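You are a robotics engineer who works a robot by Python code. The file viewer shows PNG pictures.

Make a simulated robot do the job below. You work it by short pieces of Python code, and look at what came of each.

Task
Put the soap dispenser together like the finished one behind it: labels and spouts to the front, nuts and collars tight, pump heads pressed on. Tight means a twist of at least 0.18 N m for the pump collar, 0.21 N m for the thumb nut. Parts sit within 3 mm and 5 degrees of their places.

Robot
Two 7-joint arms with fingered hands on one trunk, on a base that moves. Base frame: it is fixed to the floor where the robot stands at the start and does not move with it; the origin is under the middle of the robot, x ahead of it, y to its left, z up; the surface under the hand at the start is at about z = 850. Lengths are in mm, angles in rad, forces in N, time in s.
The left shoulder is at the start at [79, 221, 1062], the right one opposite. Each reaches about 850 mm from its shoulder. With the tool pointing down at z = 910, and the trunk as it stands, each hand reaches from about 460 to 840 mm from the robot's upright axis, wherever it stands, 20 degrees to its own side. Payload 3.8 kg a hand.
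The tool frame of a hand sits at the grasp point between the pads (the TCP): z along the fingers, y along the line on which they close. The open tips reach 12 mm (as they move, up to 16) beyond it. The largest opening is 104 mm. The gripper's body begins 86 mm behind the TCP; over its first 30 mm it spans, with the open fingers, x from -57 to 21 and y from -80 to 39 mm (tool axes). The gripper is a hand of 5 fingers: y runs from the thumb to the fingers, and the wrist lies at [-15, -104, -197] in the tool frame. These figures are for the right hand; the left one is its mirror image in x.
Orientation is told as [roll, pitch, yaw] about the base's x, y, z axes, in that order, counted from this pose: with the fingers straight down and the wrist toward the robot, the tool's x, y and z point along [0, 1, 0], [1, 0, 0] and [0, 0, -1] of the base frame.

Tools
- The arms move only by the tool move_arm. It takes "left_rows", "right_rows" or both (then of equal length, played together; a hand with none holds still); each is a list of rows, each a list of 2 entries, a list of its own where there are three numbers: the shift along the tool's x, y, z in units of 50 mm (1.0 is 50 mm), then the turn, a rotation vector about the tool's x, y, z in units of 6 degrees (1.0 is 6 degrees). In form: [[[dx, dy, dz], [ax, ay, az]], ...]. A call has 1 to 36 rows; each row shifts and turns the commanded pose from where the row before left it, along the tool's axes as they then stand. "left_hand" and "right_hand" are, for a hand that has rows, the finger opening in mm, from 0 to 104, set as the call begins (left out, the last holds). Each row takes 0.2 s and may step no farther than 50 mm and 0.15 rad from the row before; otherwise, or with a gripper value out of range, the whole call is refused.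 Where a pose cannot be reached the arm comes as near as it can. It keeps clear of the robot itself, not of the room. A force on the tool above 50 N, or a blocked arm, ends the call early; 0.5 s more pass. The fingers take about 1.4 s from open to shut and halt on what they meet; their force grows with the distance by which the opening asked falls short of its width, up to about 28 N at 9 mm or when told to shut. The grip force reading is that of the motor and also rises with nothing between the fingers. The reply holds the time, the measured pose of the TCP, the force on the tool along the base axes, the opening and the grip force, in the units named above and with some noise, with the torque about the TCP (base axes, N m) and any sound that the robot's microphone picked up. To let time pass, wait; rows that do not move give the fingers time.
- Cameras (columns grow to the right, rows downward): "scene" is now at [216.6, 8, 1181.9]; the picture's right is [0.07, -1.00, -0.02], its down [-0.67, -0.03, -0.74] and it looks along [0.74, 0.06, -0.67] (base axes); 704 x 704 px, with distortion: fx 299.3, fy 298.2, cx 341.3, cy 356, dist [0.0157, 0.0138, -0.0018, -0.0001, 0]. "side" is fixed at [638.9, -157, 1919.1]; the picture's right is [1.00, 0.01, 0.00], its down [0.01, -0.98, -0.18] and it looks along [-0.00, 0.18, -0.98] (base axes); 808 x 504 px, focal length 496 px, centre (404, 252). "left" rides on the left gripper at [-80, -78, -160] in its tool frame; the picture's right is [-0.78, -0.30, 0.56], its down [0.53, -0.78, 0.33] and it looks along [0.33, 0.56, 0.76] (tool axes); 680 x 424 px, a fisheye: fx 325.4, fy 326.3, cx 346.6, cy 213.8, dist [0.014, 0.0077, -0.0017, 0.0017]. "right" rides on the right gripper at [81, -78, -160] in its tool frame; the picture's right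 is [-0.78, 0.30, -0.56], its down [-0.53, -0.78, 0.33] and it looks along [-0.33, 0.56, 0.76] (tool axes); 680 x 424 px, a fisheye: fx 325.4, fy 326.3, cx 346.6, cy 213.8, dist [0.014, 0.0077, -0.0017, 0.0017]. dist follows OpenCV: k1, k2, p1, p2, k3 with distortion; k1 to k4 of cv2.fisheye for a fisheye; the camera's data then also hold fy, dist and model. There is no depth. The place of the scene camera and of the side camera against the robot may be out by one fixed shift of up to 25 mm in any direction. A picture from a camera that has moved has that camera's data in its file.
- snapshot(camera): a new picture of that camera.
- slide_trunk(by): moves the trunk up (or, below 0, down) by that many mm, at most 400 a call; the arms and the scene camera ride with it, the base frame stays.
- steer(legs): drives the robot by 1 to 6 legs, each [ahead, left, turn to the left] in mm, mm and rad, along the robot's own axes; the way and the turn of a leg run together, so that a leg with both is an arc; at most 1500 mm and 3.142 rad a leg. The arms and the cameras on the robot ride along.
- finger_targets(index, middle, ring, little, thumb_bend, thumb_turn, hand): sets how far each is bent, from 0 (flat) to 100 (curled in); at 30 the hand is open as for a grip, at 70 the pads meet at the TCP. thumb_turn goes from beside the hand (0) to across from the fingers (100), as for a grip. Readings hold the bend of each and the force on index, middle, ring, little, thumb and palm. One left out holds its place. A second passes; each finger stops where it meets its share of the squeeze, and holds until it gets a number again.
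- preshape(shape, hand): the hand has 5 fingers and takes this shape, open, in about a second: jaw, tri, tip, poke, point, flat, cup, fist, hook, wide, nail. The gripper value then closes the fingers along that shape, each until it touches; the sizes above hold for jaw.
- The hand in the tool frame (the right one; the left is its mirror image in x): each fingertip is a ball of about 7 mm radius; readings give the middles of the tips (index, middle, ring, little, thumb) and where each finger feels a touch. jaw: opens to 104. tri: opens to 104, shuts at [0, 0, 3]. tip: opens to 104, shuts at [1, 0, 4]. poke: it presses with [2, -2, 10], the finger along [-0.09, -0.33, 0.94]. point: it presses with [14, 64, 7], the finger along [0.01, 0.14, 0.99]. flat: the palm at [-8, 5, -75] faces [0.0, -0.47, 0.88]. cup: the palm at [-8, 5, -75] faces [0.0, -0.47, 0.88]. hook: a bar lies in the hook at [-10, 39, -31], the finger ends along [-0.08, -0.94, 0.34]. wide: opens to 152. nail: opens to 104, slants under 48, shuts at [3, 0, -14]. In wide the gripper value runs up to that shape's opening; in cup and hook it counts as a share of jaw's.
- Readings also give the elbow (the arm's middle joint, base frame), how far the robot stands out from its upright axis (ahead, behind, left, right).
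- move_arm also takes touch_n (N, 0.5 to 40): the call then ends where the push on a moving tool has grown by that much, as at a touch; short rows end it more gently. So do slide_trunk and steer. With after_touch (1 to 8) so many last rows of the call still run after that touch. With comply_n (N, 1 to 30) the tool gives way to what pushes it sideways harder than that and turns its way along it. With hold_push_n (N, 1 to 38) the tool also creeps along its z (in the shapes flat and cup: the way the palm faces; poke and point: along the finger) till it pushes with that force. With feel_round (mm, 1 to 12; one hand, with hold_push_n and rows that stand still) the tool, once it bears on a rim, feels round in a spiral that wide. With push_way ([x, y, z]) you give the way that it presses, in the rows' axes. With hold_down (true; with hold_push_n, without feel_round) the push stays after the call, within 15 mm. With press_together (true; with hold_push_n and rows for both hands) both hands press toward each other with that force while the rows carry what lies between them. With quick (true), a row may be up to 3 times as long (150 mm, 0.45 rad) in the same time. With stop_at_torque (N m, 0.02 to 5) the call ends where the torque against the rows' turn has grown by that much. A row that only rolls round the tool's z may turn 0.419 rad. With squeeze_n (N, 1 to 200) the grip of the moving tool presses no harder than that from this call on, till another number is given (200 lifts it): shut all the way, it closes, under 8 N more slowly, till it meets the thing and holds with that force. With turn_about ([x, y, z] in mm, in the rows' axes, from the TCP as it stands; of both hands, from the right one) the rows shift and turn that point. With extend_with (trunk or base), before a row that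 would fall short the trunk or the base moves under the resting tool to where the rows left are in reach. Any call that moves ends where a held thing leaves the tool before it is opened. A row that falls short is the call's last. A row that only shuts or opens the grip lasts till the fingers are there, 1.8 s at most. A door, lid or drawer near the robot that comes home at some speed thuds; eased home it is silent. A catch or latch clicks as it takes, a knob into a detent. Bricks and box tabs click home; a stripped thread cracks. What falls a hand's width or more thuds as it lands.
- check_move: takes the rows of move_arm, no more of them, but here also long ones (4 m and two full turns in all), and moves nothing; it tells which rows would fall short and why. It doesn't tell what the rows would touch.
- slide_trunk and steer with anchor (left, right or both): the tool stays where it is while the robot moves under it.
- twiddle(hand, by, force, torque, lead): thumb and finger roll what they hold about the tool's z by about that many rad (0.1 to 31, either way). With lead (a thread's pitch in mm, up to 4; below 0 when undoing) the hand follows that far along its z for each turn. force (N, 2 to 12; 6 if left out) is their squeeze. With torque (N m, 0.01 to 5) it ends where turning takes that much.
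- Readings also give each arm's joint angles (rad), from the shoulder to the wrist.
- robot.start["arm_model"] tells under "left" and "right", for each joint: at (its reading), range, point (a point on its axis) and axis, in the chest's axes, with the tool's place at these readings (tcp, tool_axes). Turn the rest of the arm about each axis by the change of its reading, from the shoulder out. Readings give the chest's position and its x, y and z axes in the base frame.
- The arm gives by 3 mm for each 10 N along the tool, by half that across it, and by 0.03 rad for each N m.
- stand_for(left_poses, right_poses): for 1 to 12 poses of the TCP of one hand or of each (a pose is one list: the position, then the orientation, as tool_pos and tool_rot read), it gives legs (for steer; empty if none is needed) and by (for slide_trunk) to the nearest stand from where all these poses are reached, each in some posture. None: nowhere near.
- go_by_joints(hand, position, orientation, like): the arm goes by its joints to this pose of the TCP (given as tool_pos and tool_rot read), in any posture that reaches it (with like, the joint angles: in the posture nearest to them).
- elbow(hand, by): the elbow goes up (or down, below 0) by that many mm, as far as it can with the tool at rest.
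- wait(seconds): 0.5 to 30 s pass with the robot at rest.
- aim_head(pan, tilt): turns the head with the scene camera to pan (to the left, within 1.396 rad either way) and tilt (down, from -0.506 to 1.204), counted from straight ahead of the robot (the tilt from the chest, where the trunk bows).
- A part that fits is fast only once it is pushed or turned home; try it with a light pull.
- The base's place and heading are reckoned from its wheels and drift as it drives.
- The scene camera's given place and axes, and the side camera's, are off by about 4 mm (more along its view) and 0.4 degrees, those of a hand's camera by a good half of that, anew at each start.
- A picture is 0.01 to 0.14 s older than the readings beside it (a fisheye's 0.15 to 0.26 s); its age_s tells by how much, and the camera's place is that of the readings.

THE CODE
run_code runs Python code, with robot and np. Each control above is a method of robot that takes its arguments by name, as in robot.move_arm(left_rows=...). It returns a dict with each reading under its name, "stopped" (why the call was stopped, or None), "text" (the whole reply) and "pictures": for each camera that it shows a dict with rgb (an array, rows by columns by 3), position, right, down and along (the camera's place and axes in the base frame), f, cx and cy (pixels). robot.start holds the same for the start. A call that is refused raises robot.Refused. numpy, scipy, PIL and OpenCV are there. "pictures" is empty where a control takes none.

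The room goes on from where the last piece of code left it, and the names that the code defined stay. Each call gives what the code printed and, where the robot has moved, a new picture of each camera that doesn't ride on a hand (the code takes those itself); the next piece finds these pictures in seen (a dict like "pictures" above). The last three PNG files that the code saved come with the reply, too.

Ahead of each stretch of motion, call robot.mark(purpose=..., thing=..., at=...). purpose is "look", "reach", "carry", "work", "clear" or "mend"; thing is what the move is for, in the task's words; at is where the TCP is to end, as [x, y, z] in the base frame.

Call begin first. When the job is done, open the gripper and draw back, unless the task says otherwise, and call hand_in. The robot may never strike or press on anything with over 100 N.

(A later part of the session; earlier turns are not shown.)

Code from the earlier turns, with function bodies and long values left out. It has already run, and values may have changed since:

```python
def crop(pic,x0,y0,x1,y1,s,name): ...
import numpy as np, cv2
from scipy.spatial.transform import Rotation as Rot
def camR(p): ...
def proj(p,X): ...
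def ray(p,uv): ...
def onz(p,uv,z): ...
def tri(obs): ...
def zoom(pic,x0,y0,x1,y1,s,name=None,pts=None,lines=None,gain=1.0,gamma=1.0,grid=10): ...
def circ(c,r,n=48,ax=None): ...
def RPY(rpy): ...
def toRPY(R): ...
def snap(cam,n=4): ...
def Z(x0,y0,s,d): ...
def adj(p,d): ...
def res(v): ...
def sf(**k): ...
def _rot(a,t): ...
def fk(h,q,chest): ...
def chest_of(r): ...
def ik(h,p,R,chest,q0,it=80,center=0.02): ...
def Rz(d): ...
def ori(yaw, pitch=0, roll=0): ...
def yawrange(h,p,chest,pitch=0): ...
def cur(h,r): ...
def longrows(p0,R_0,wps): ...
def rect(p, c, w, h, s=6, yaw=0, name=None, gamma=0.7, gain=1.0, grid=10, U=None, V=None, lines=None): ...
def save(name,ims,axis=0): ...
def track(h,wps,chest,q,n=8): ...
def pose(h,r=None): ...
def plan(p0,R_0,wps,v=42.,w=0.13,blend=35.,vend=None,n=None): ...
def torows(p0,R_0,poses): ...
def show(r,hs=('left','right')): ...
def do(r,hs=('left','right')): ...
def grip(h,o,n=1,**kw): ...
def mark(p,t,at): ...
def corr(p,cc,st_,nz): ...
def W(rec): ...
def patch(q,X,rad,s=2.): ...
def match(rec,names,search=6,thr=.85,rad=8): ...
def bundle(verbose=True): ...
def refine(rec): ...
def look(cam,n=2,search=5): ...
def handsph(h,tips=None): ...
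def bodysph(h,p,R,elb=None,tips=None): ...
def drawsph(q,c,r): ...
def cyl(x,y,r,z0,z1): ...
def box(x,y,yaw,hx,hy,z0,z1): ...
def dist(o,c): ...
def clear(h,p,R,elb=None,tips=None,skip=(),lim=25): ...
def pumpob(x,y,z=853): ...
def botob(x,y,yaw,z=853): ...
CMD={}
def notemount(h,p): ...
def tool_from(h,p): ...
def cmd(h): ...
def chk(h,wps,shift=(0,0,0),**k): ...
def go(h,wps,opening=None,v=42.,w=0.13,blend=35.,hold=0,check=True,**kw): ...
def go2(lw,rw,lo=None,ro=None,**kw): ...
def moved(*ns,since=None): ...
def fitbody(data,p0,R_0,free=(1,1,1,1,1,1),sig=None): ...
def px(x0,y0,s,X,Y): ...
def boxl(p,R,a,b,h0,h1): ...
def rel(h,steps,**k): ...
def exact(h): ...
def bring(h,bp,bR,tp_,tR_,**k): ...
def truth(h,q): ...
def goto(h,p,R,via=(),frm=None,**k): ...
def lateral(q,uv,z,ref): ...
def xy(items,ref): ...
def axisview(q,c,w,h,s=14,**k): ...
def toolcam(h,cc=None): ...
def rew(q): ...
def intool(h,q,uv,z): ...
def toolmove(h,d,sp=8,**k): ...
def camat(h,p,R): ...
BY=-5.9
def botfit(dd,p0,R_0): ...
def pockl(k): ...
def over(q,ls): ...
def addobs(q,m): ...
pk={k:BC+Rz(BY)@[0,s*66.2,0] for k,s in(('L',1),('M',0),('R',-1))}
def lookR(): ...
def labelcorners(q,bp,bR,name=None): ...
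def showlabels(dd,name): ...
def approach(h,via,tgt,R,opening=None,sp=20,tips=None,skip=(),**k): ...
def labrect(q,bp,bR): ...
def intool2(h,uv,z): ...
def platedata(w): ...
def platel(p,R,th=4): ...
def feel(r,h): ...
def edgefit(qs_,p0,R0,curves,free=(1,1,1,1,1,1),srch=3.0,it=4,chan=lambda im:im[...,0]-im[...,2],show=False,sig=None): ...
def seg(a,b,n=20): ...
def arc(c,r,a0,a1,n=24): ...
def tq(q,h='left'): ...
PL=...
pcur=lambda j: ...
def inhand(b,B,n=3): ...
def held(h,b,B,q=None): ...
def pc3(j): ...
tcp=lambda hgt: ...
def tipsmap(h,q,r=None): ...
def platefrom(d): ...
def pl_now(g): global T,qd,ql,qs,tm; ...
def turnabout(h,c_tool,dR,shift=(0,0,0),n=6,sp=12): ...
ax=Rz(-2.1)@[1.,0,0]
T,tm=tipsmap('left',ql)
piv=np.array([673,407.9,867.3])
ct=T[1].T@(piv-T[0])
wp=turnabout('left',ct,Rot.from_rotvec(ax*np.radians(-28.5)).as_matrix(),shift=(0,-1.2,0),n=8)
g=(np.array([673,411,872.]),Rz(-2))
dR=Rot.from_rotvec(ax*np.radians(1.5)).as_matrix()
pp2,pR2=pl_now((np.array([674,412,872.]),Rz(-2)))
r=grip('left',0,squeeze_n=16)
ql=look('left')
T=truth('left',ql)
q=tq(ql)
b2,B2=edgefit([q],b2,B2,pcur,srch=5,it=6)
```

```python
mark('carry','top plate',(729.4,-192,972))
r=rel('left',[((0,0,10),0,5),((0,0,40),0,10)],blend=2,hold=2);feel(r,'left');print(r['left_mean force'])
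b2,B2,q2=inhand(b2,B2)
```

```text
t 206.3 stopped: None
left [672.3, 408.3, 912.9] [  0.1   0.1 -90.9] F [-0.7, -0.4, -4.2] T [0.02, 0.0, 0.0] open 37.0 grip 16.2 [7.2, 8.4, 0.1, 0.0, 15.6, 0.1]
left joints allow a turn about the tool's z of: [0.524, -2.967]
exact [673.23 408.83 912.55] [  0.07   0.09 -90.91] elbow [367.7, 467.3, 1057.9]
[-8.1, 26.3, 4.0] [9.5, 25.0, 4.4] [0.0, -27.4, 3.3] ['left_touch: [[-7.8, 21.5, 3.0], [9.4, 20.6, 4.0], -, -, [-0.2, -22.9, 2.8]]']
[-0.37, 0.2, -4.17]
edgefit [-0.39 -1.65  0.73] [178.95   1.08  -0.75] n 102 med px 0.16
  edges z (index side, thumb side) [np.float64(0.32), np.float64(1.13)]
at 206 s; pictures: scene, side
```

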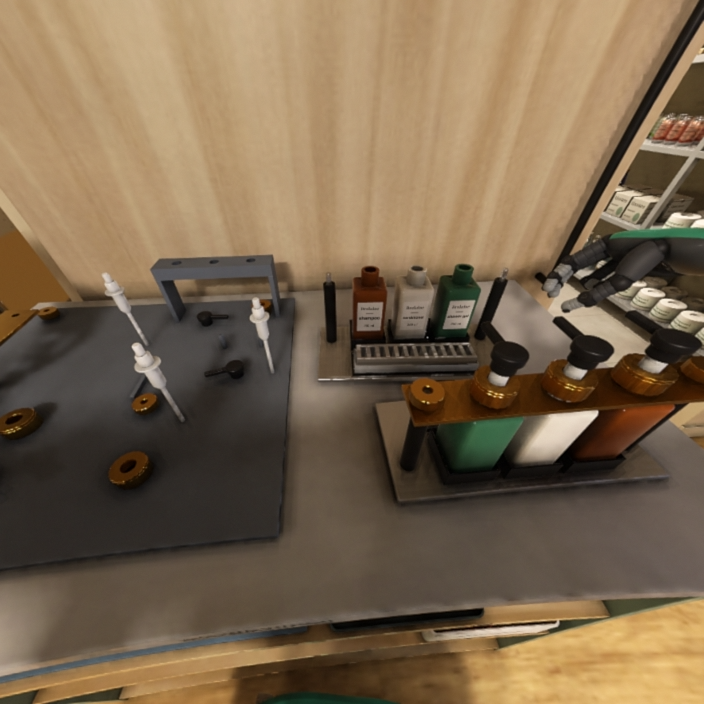

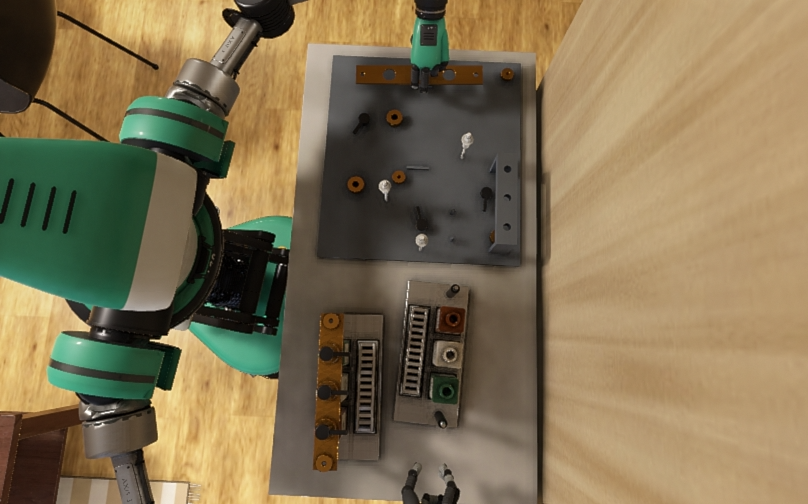

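```python
Rplate=Rz(BY+90)   # the plate's +x end goes to the left rod
def toolfor(tp_,tR_,b,B):
    R=tR_@B.T;return np.array(tp_,float)-R@b,R
pf,Rf=toolfor((729.4,-192,1006),Rplate,b2,B2);print(pf,np.degrees(toRPY(Rf)))
wp=[((675,408,1040),ori(-88),25),((700,130,1048),ori(-45)),(pf+[0,20,34],Rf),(pf,Rf,12)]
print(chk('left',wp))
r=go('left',wp,v=36,w=.1,blend=30);feel(r,'left')
b2,B2,q2=inhand(b2,B2)
ql=look('left');qs=look('scene');qr=lookR();qd=look('side')
bp,bR=held('left',b2,B2,ql);print(bp,Rot.from_matrix(Rplate.T@bR).as_euler('xyz',degrees=True))
save('a.png',[zoom(ql,240,60,640,400,3.5,lines=over(ql,platel(bp,bR,5)))])
save('b.png',[zoom(qs,300,230,540,320,6,lines=over(qs,platel(bp,bR,5)))])
save('c.png',[zoom(qr,0,0,680,424,2,lines=over(qr,platel(bp,bR,5)))])
```

```text
[ 731.1  -191.8  1006.69] [-1.09  1.03 -6.65]
every row is in reach | 
t 212.2 stopped: None
left [736.8, -189.6, 998.2] [-0.9  0.9 -6.6] F [-0.6, 0.2, -4.3] T [0.0, -0.02, 0.01] open 36.2 grip 15.9 [7.5, 8.3, 0.1, 0.1, 15.7, 0.0]
left joints allow a turn about the tool's z of: [1.571, -0.698]
exact [ 736.53 -190.2   998.01] [-0.9   0.95 -6.62] elbow [520.0, 138.9, 1131.1]
[-8.1, 24.7, 3.8] [9.5, 25.0, 4.4] [1.4, -27.9, 3.3] ['left_touch: [[-7.9, 21.4, 3.6], [9.3, 20.7, 4.8], -, -, [0.5, -23.5, 3.8]]']
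edgefit [ 0.33 -0.49  2.13] [161.97   4.29  -0.28] n 77 med px 0.3
  edges z (index side, thumb side) [np.float64(-4.66), np.float64(8.93)]
left 131 3 marks, px 0.93 nz [ 0.43  0.9  -0.64] [ 0.05 -0.03  0.  ]
scene 132 13 marks, px 0.30 nz [ 0.23 -0.    0.03] [-0.01  0.02  0.02]
right shift px [-0.5  0.1] 6
[ 736.28 -189.37  995.17] [-17.06  -3.46  -0.52]
at 212 s; pictures: scene, side, a.png, b.png, c.png
```

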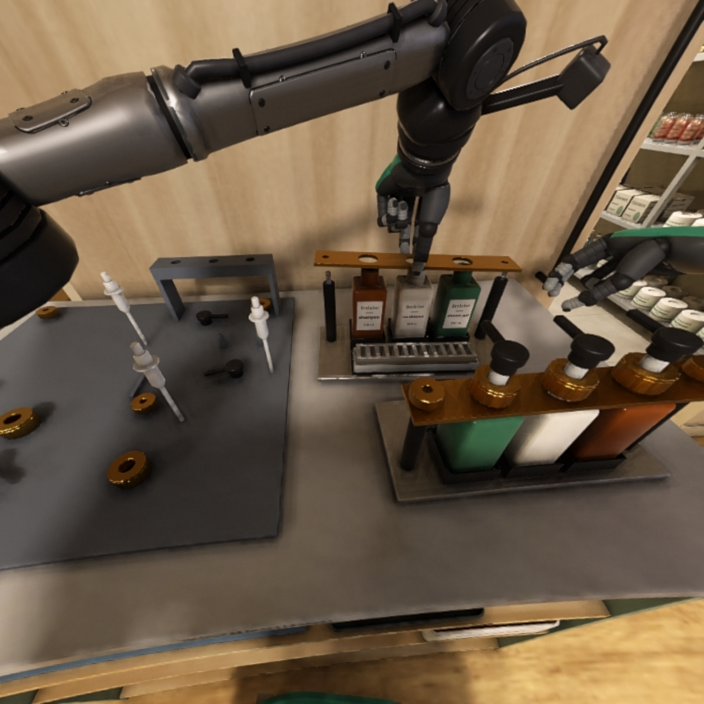

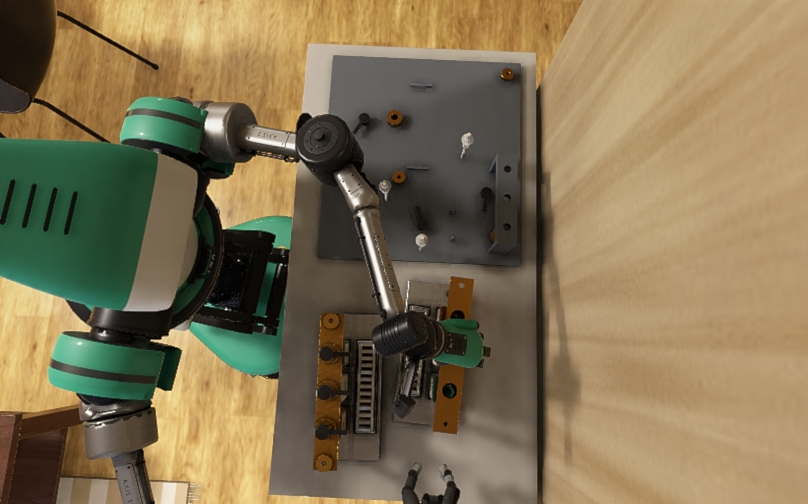

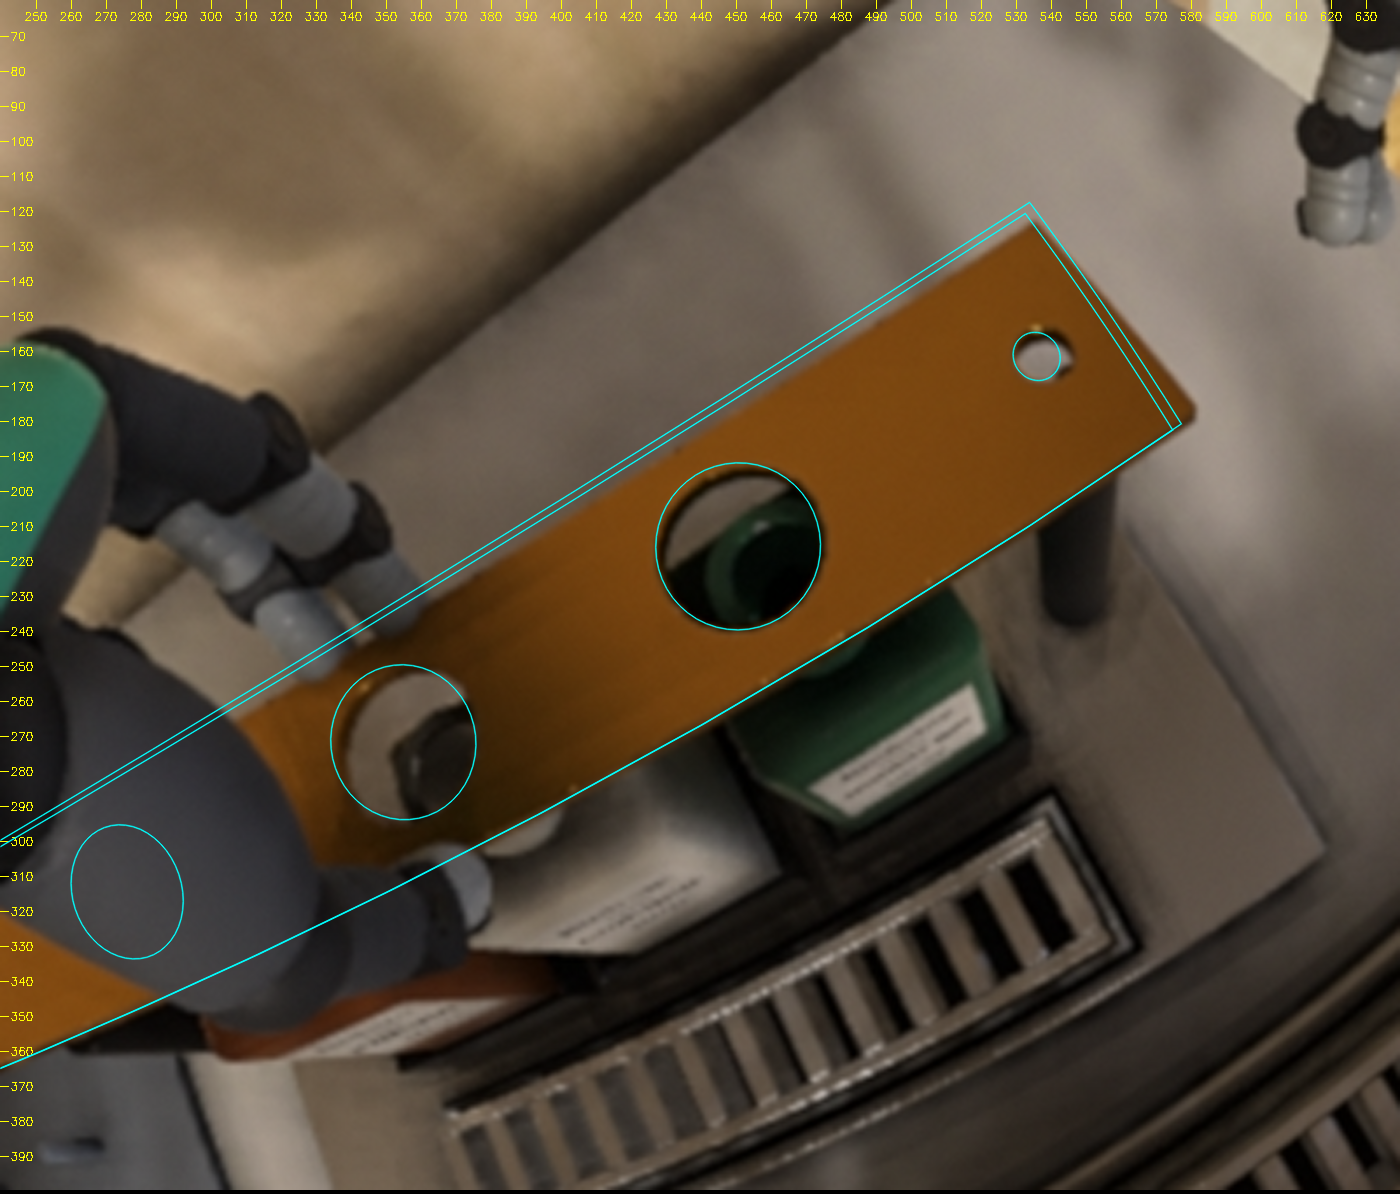

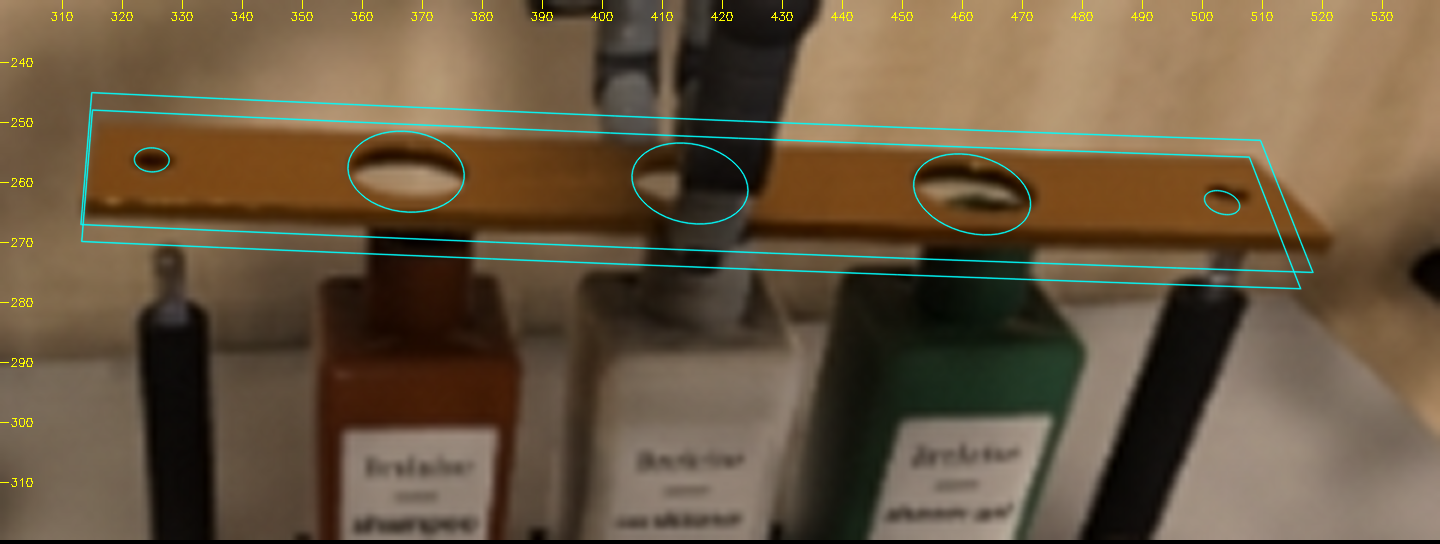

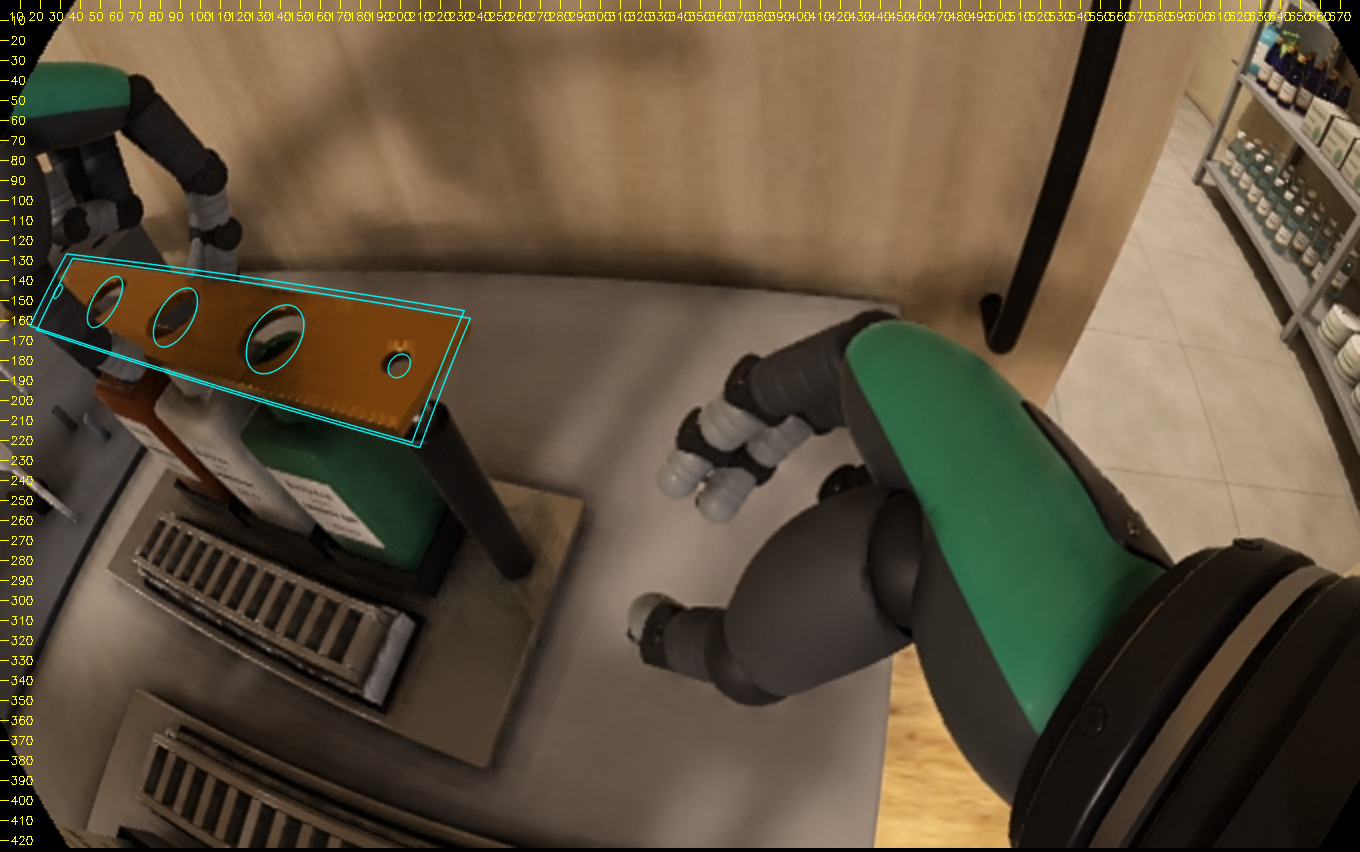

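```python
dat=[(ql,PL[k],v) for k,v in Z(240,60,3.5,dict(s1=(1046,355),h1=(745,548),h2=(404,744),nr=(1037,222),nl=(1197,408))).items()]+[(qs,PL[k],v) for k,v in Z(300,230,6,dict(s2=(153,163),h3=(407,174),h1=(975,188),s1=(1229,196),nl=(1332,236))).items()]+[(qr,PL[k],v) for k,v in Z(0,0,2,dict(s1=(401,361),h1=(276,338))).items()]
bp,bR=fitbody(dat,[736,-190,997],Rplate)
nb=lambda im:(im[...,0]-im[...,2])/(im.sum(-1)+30)*250
def pc4(j):
    if j==0: return [seg((-138,-22,0),(-25,-22,0),40),seg((-140,-20,0),(-140,20,0),14),seg((-138,22,-5),(-22,22,-5),30),arc((-66.2,0,0),13.5,10,170),arc((0,0,0),13.5,70,180,14)]
    if j==1: return [seg((138,-22,0),(25,-22,0),30),seg((-138,-22,0),(-25,-22,0),30),arc((66.2,0,0),13.5,0,180,20),arc((-66.2,0,0),13.5,0,180,20),seg((140,-20,0),(140,20,0),8),seg((-140,-20,0),(-140,20,0),8)]
    return [seg((-138,-22,0),(-15,-22,0),30),seg((-138,22,-5),(-15,22,-5),30),arc((-66.2,0,0),13.5,90,270,20)]
bp,bR=edgefit([ql,qs,qr],bp,bR,pc4,srch=2.5,chan=nb)
print(Rot.from_matrix(Rplate.T@bR).as_euler('xyz',degrees=True))
T=truth('left',ql);b2,B2=T[1].T@(bp-T[0]),T[1].T@bR;print(b2,Rot.from_matrix(B2).as_euler('xyz',degrees=True))
def tgtl():
    L=[circ(np.r_[pk[k][:2],988],12,32) for k in 'LMR']
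    for c in (RODL,RODR): L+=[circ(np.r_[c,984],3,16),circ(np.r_[c,966.6],8,16)]
    return L
RODL=np.array([742.6,-68.]);RODR=np.array([716.8,-316.3])
save('a.png',[zoom(ql,300,90,620,340,4,lines=over(ql,platel(bp,bR,5)+tgtl()))])
save('b.png',[zoom(qs,300,230,540,320,6,lines=over(qs,platel(bp,bR,5)+tgtl()))])
save('c.png',[zoom(qr,20,110,280,260,5,lines=over(qr,platel(bp,bR,5)+tgtl()))])
```

```text
fit [ 735.7  -190.11  995.17] rpy [ 2.42 -2.99 83.35] res [0.7 1.  0.7 0.7 0.6 0.3 0.3 0.8 0.6 1.1 2.9 1.4]
edgefit [ 734.46 -189.35  996.19] [ 0.85 -3.14 84.23] n 249 med px 0.33
[ 0.85 -3.14  0.13]
[ 0.13 -2.33  1.15] [179.87   3.95  -0.92]
at 212 s; pictures: a.png, b.png, c.png
```

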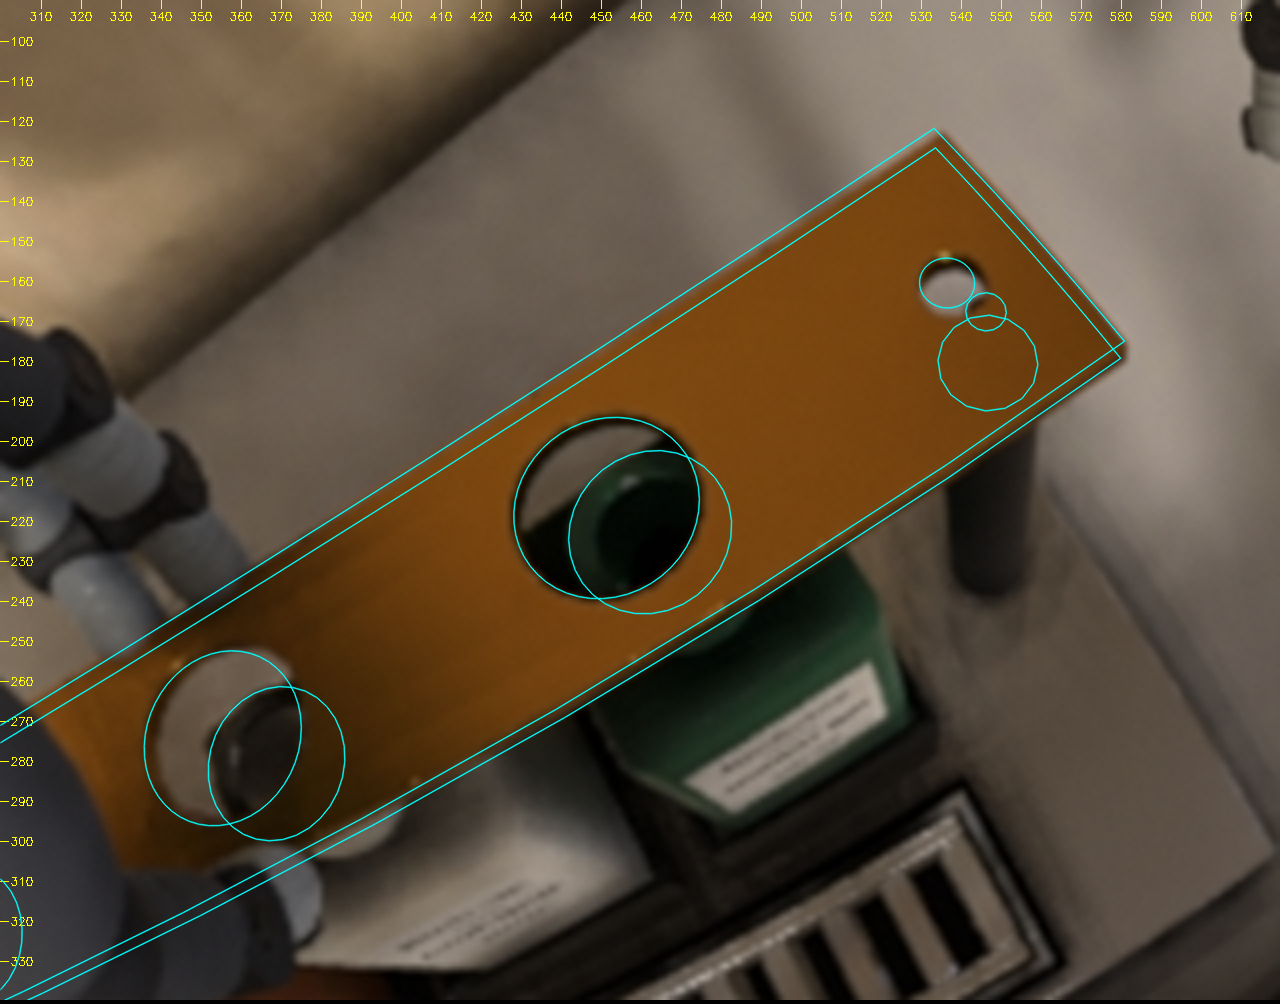

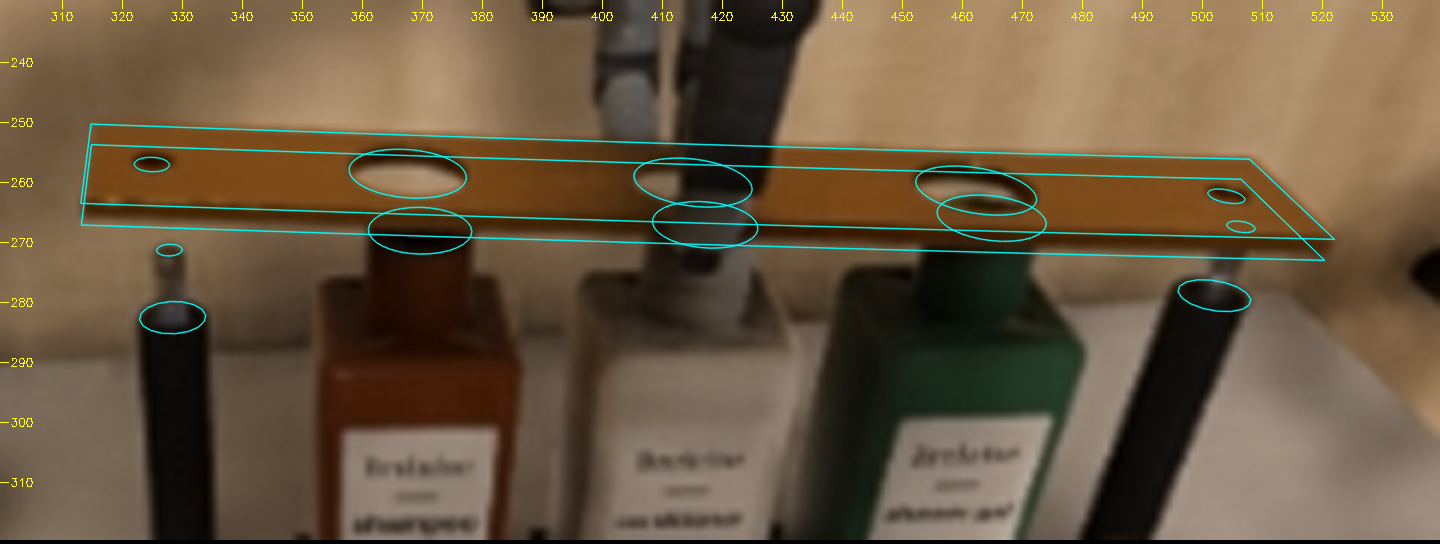

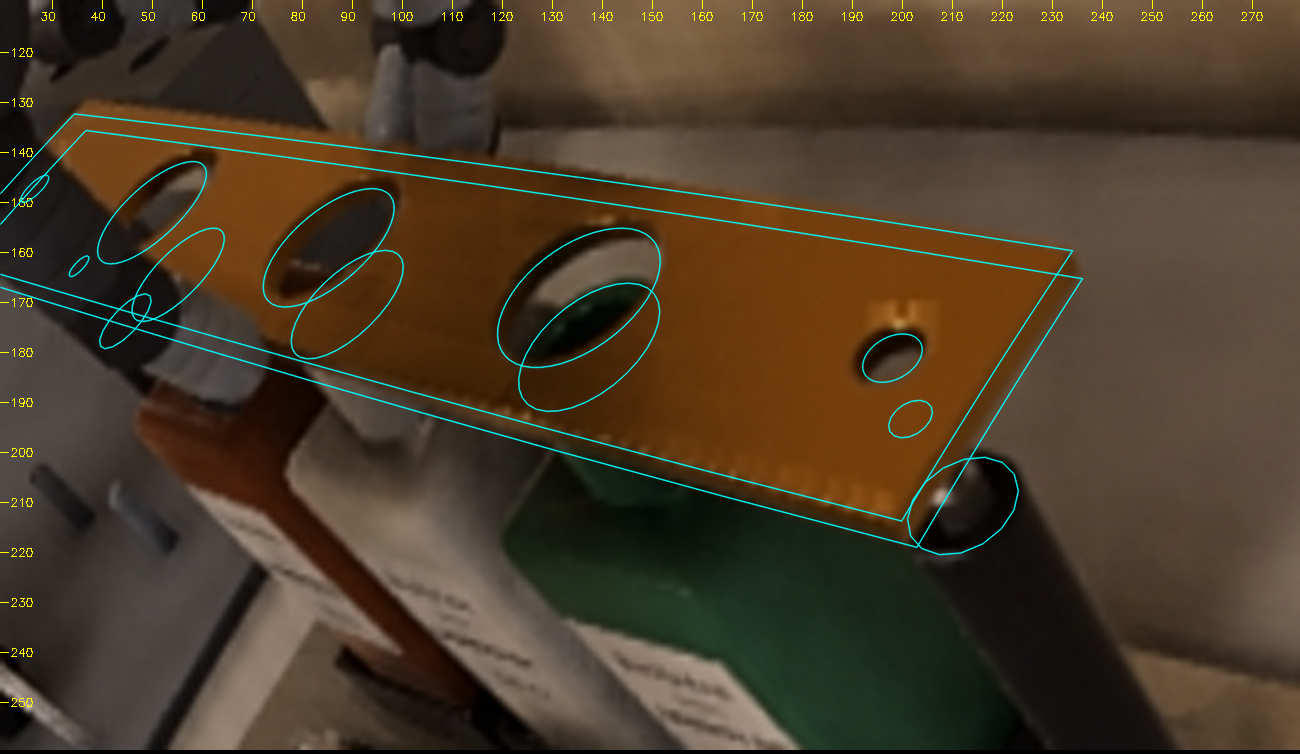

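```python
def pc5(j):
    if j==0: return pc4(0)+[arc((-125,0,0),4.2,20,160,6)]
    if j==1: return pc4(1)
    return [seg((138,-22,0),(45,-22,0),16),seg((-138,-22,0),(-45,-22,0),16),seg((138,22,0),(45,22,0),16),seg((-138,22,0),(-95,22,0),8),seg((140,-19,0),(140,19,0),8),seg((-140,-19,0),(-140,19,0),8),arc((-66.2,0,0),13.5,0,360,20)]
rg=lambda im:(im[...,0]-im[...,2]*1.25)
a,A=edgefit([ql,qs,qd],bp,bR,pc5,srch=2.5,chan=rg);print(Rot.from_matrix(Rplate.T@A).as_euler('xyz',degrees=True))
save('a.png',[zoom(ql,300,90,620,340,4,lines=over(ql,platel(a,A,5)+tgtl())),zoom(qd,420,265,490,440,6,lines=over(qd,platel(a,A,5)))[:1000]],1)
bp,bR=a,A
```

```text
edgefit [ 735.36 -189.58  996.  ] [ 1.23 -2.87 83.16] n 302 med px 0.23
[ 1.23 -2.87 -0.94]
at 212 s; pictures: a.png
```

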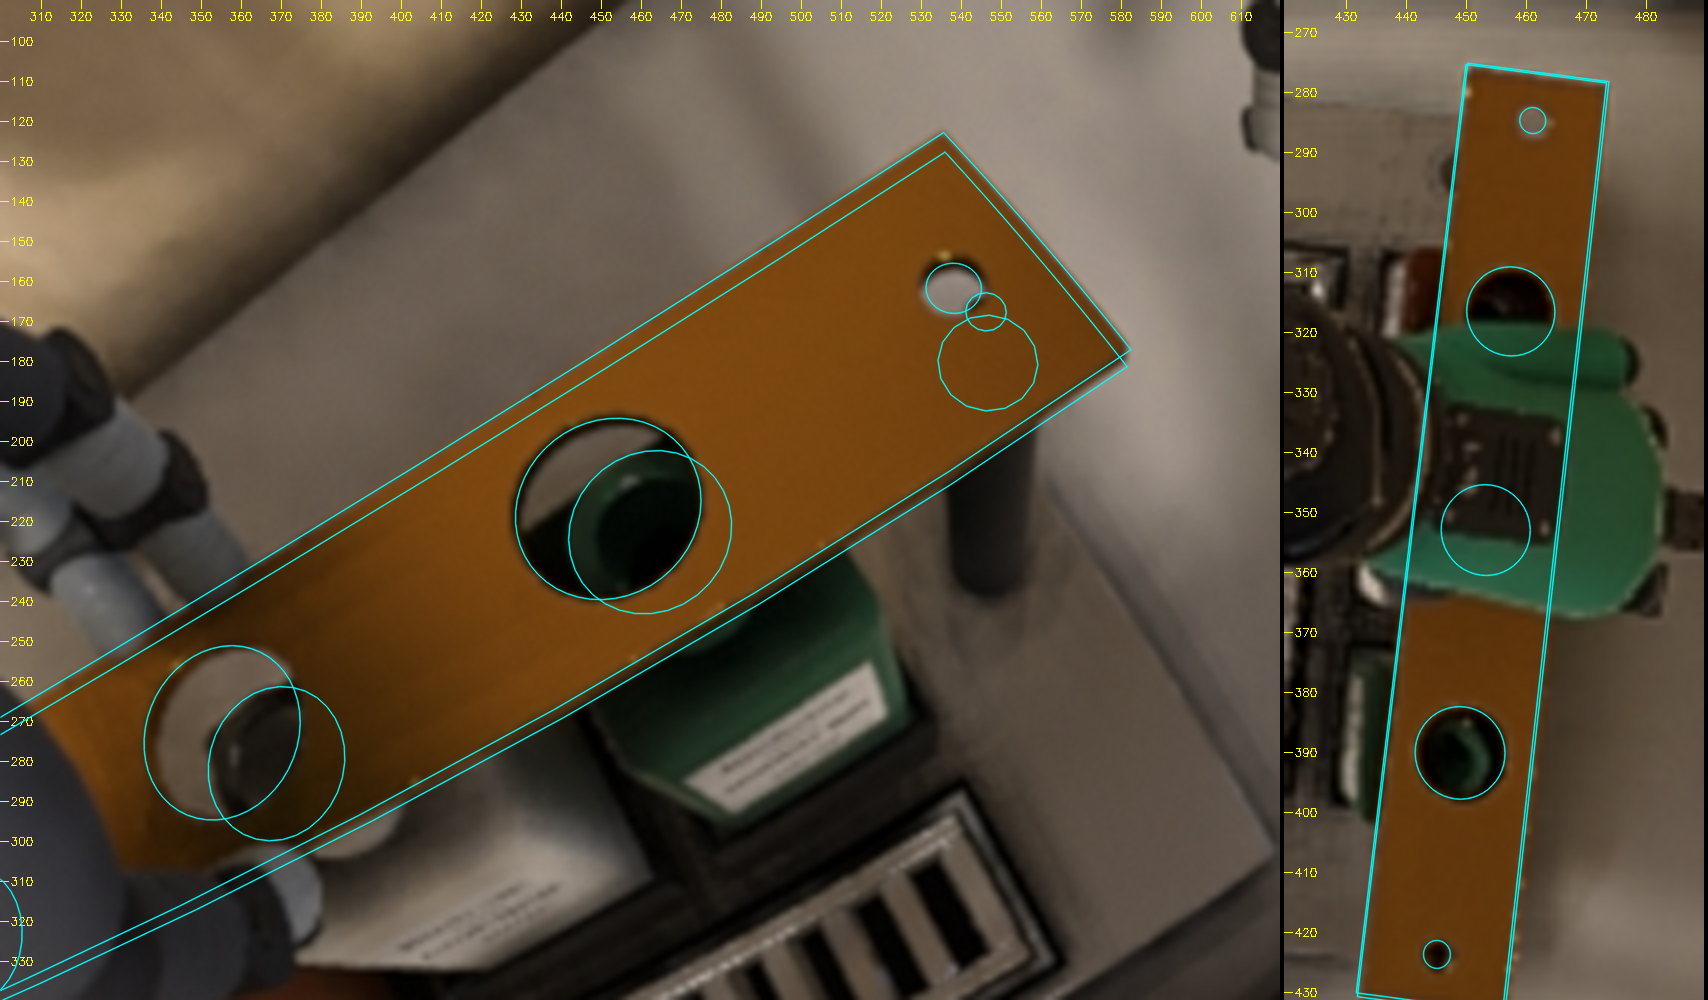

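```python
PC=np.r_[(RODL+RODR)/2,0];print(PC,np.degrees(np.arctan2(*(RODL-RODR)[::-1])),np.linalg.norm(RODL-RODR))
Ry=lambda d:Rot.from_euler('y',d,degrees=True).as_matrix()
dmap=T[0]-exact('left')[0];print(dmap)
r=bring('left',bp-dmap,bR,np.array([729.6,-192.1,996.5])-dmap,Rplate@Ry(.6),sp=2.5,w=.025);feel(r,'left')
def plfit(g,show=True):
    global ql,qs,qd,T
    ql=look('left');qs=look('scene');qd=look('side');T=truth('left',ql)
    a,A=edgefit([ql,qs,qd],*g,pc5,srch=3,chan=rg,it=5);print('tilt/yaw',Rot.from_matrix(Rplate.T@A).as_euler('xyz',degrees=True),'in hand',T[1].T@(a-T[0]))
    print('small holes - rods',(a+A@[125,0,-5])-np.r_[RODL,984],(a+A@[-125,0,-5])-np.r_[RODR,984])
    if show:
        save('a.png',[zoom(ql,300,90,620,340,4,lines=over(ql,platel(a,A,5)+tgtl())),zoom(qd,420,265,490,440,6,lines=over(qd,platel(a,A,5)))[:1000]],1)
        save('b.png',[zoom(qs,300,230,540,320,6,lines=over(qs,platel(a,A,5)+tgtl()))])
        save('c.png',[zoom(ql,400,130,590,260,7,gamma=.7)])
    return a,A
bp,bR=plfit((np.array([729.6,-192.1,996.5]),Rplate))
```

```text
[ 729.7  -192.15    0.  ] 84.06788011987067 249.63679616594987
[ 0.24  0.46 -0.72]
t 213.6 stopped: None
left [729.4, -191.9, 998.9] [-4.2  0.  -5.5] F [0.1, -0.7, -4.7] T [0.0, 0.03, 0.0] open 36.2 grip 16.1 [7.4, 8.2, 0.0, 0.0, 15.9, 0.0]
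left joints allow a turn about the tool's z of: [1.745, -0.873]
exact [ 729.51 -192.73  998.63] [-4.3 -0.  -5.5] elbow [522.2, 152.9, 1129.6]
[-8.1, 24.7, 3.8] [9.5, 25.0, 4.4] [1.4, -27.9, 3.3] ['left_touch: [[-7.5, 20.9, 4.0], [8.7, 20.7, 4.2], -, -, [0.8, -23.0, 2.9]]']
left 134 3 marks, px 0.25 nz [ 0.35  1.23 -0.73] [ 0.07 -0.02 -0.  ]
scene 135 13 marks, px 0.30 nz [0.27 0.03 0.01] [0.   0.03 0.  ]
edgefit [ 728.18 -192.13  996.97] [ 0.87  0.7  84.34] n 297 med px 0.23
tilt/yaw [0.87 0.7  0.24] in hand [-0.13 -1.86  0.79]
small holes - rods [-2.17  0.2   6.45] [-1.03 -0.27  9.49]
at 214 s; pictures: scene, side, a.png, b.png, c.png
```

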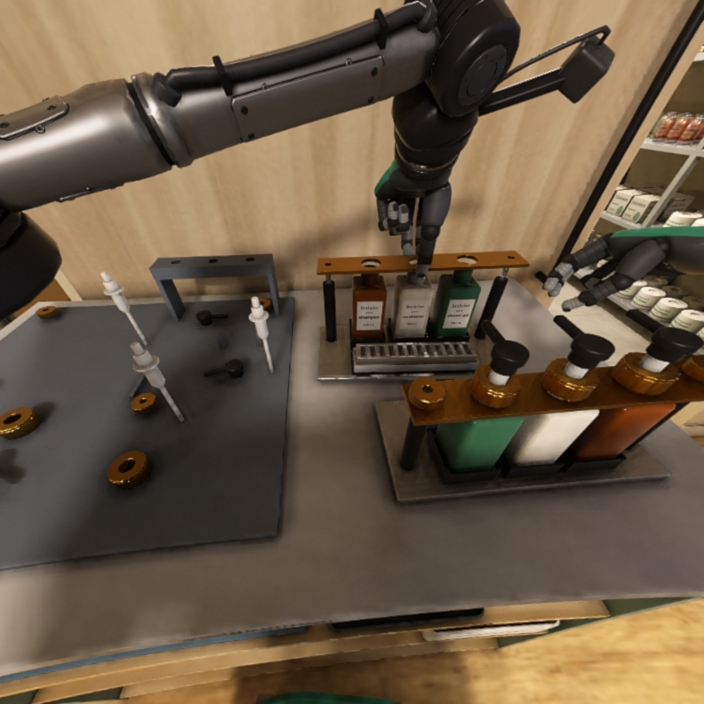

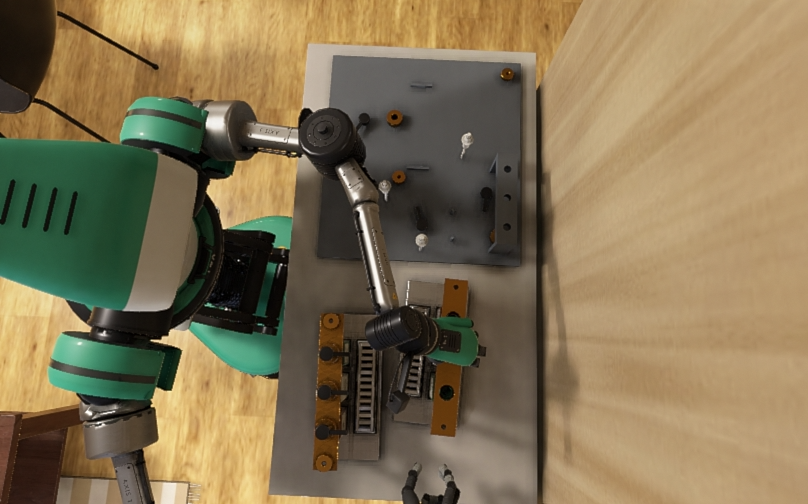

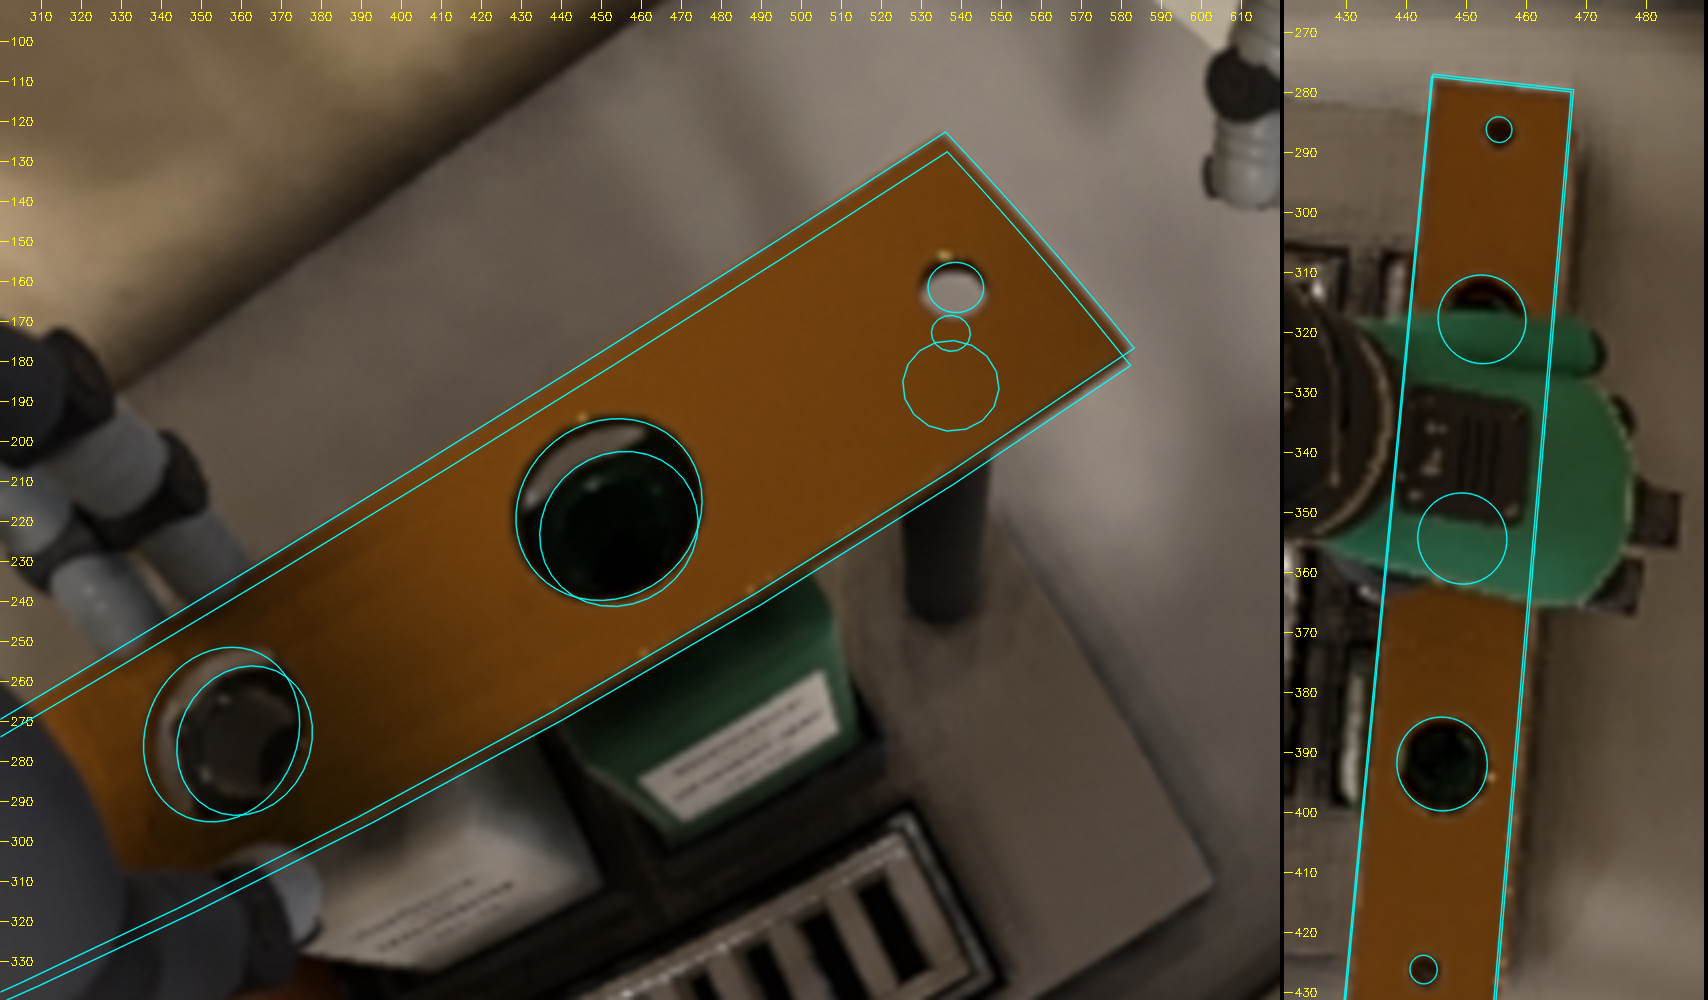

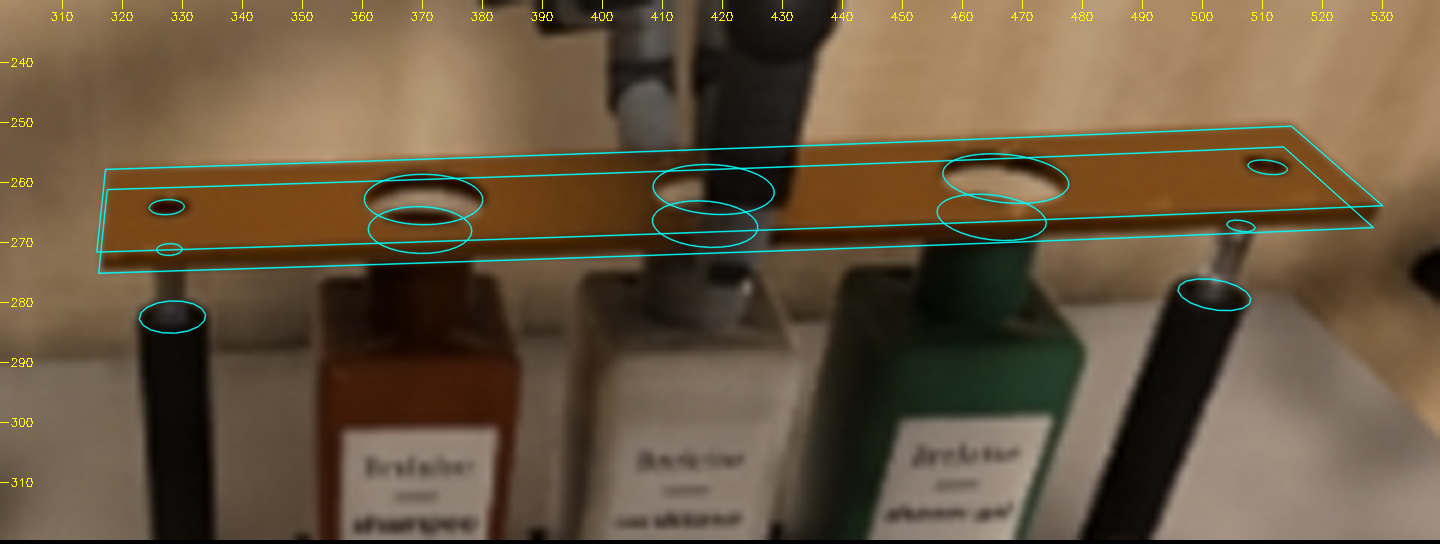

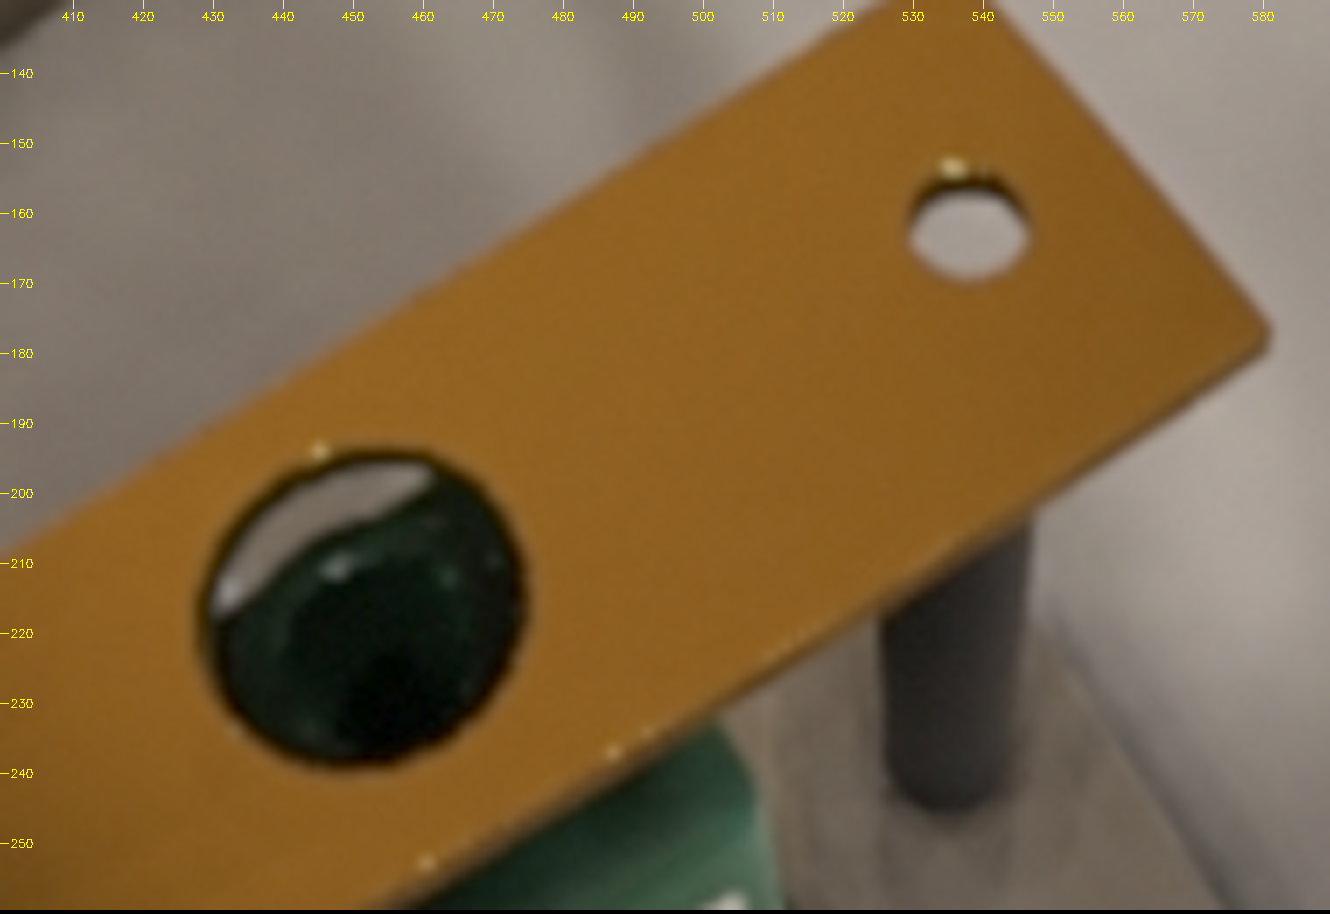

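```python
D=Rplate@Ry(.15)@bR.T;D=Rot.from_rotvec(Rot.from_matrix(D).as_rotvec()).as_matrix()
r=rel('left',[((1.4,0,-1.5),D,2),((1.4,0,-13),D,2)],touch_n=2.5,blend=.5);feel(r,'left')
bp,bR=plfit((np.array([729.6,-192.1,bp[2]+(r['left_tool_pos'][2]-998.7)]),Rplate))
```

```text
t 215.3 stopped: stopped in row 6 (left hand): the force on the tool changed by as much as was asked; the commanded pose now lies on the row's line, as far along as the tool got
left [729.9, -194.0, 992.9] [-3.4 -1.2 -5.5] F [-0.3, -0.2, -3.3] T [0.04, -0.02, 0.02] open 36.2 grip 15.7 [7.9, 8.3, 0.0, 0.0, 15.7, 0.0]
left joints allow a turn about the tool's z of: [1.745, -0.873] | stopped in row 6 (left hand): the force on the tool changed by as much as was asked; the commanded pose now lies on the row's line, as far along as the tool got
exact [ 730.42 -194.43  993.49] [-3.47 -1.22 -5.51] elbow [521.6, 149.9, 1123.9]
[-8.3, 24.7, 3.8] [9.5, 25.0, 4.4] [-0.1, -28.0, 3.6] ['left_touch: [[-8.7, 20.6, 4.3], [8.6, 21.4, 4.4], -, -, [0.4, -23.2, 2.9]]']
left 137 3 marks, px 0.21 nz [ 0.07  0.31 -0.37] [ 0.03 -0.01 -0.01]
scene 138 13 marks, px 0.39 nz [ 0.37 -0.07  0.1 ] [-0.    0.04 -0.  ]
edgefit [ 729.5  -194.85  992.23] [-0.91 -0.15 85.11] n 300 med px 0.21
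tilt/yaw [-0.91 -0.15  1.01] in hand [-0.41 -1.52  1.51]
small holes - rods [-2.37 -2.29  3.57] [ 2.13 -3.09  2.89]
at 215 s; pictures: scene, side, a.png, b.png, c.png
```

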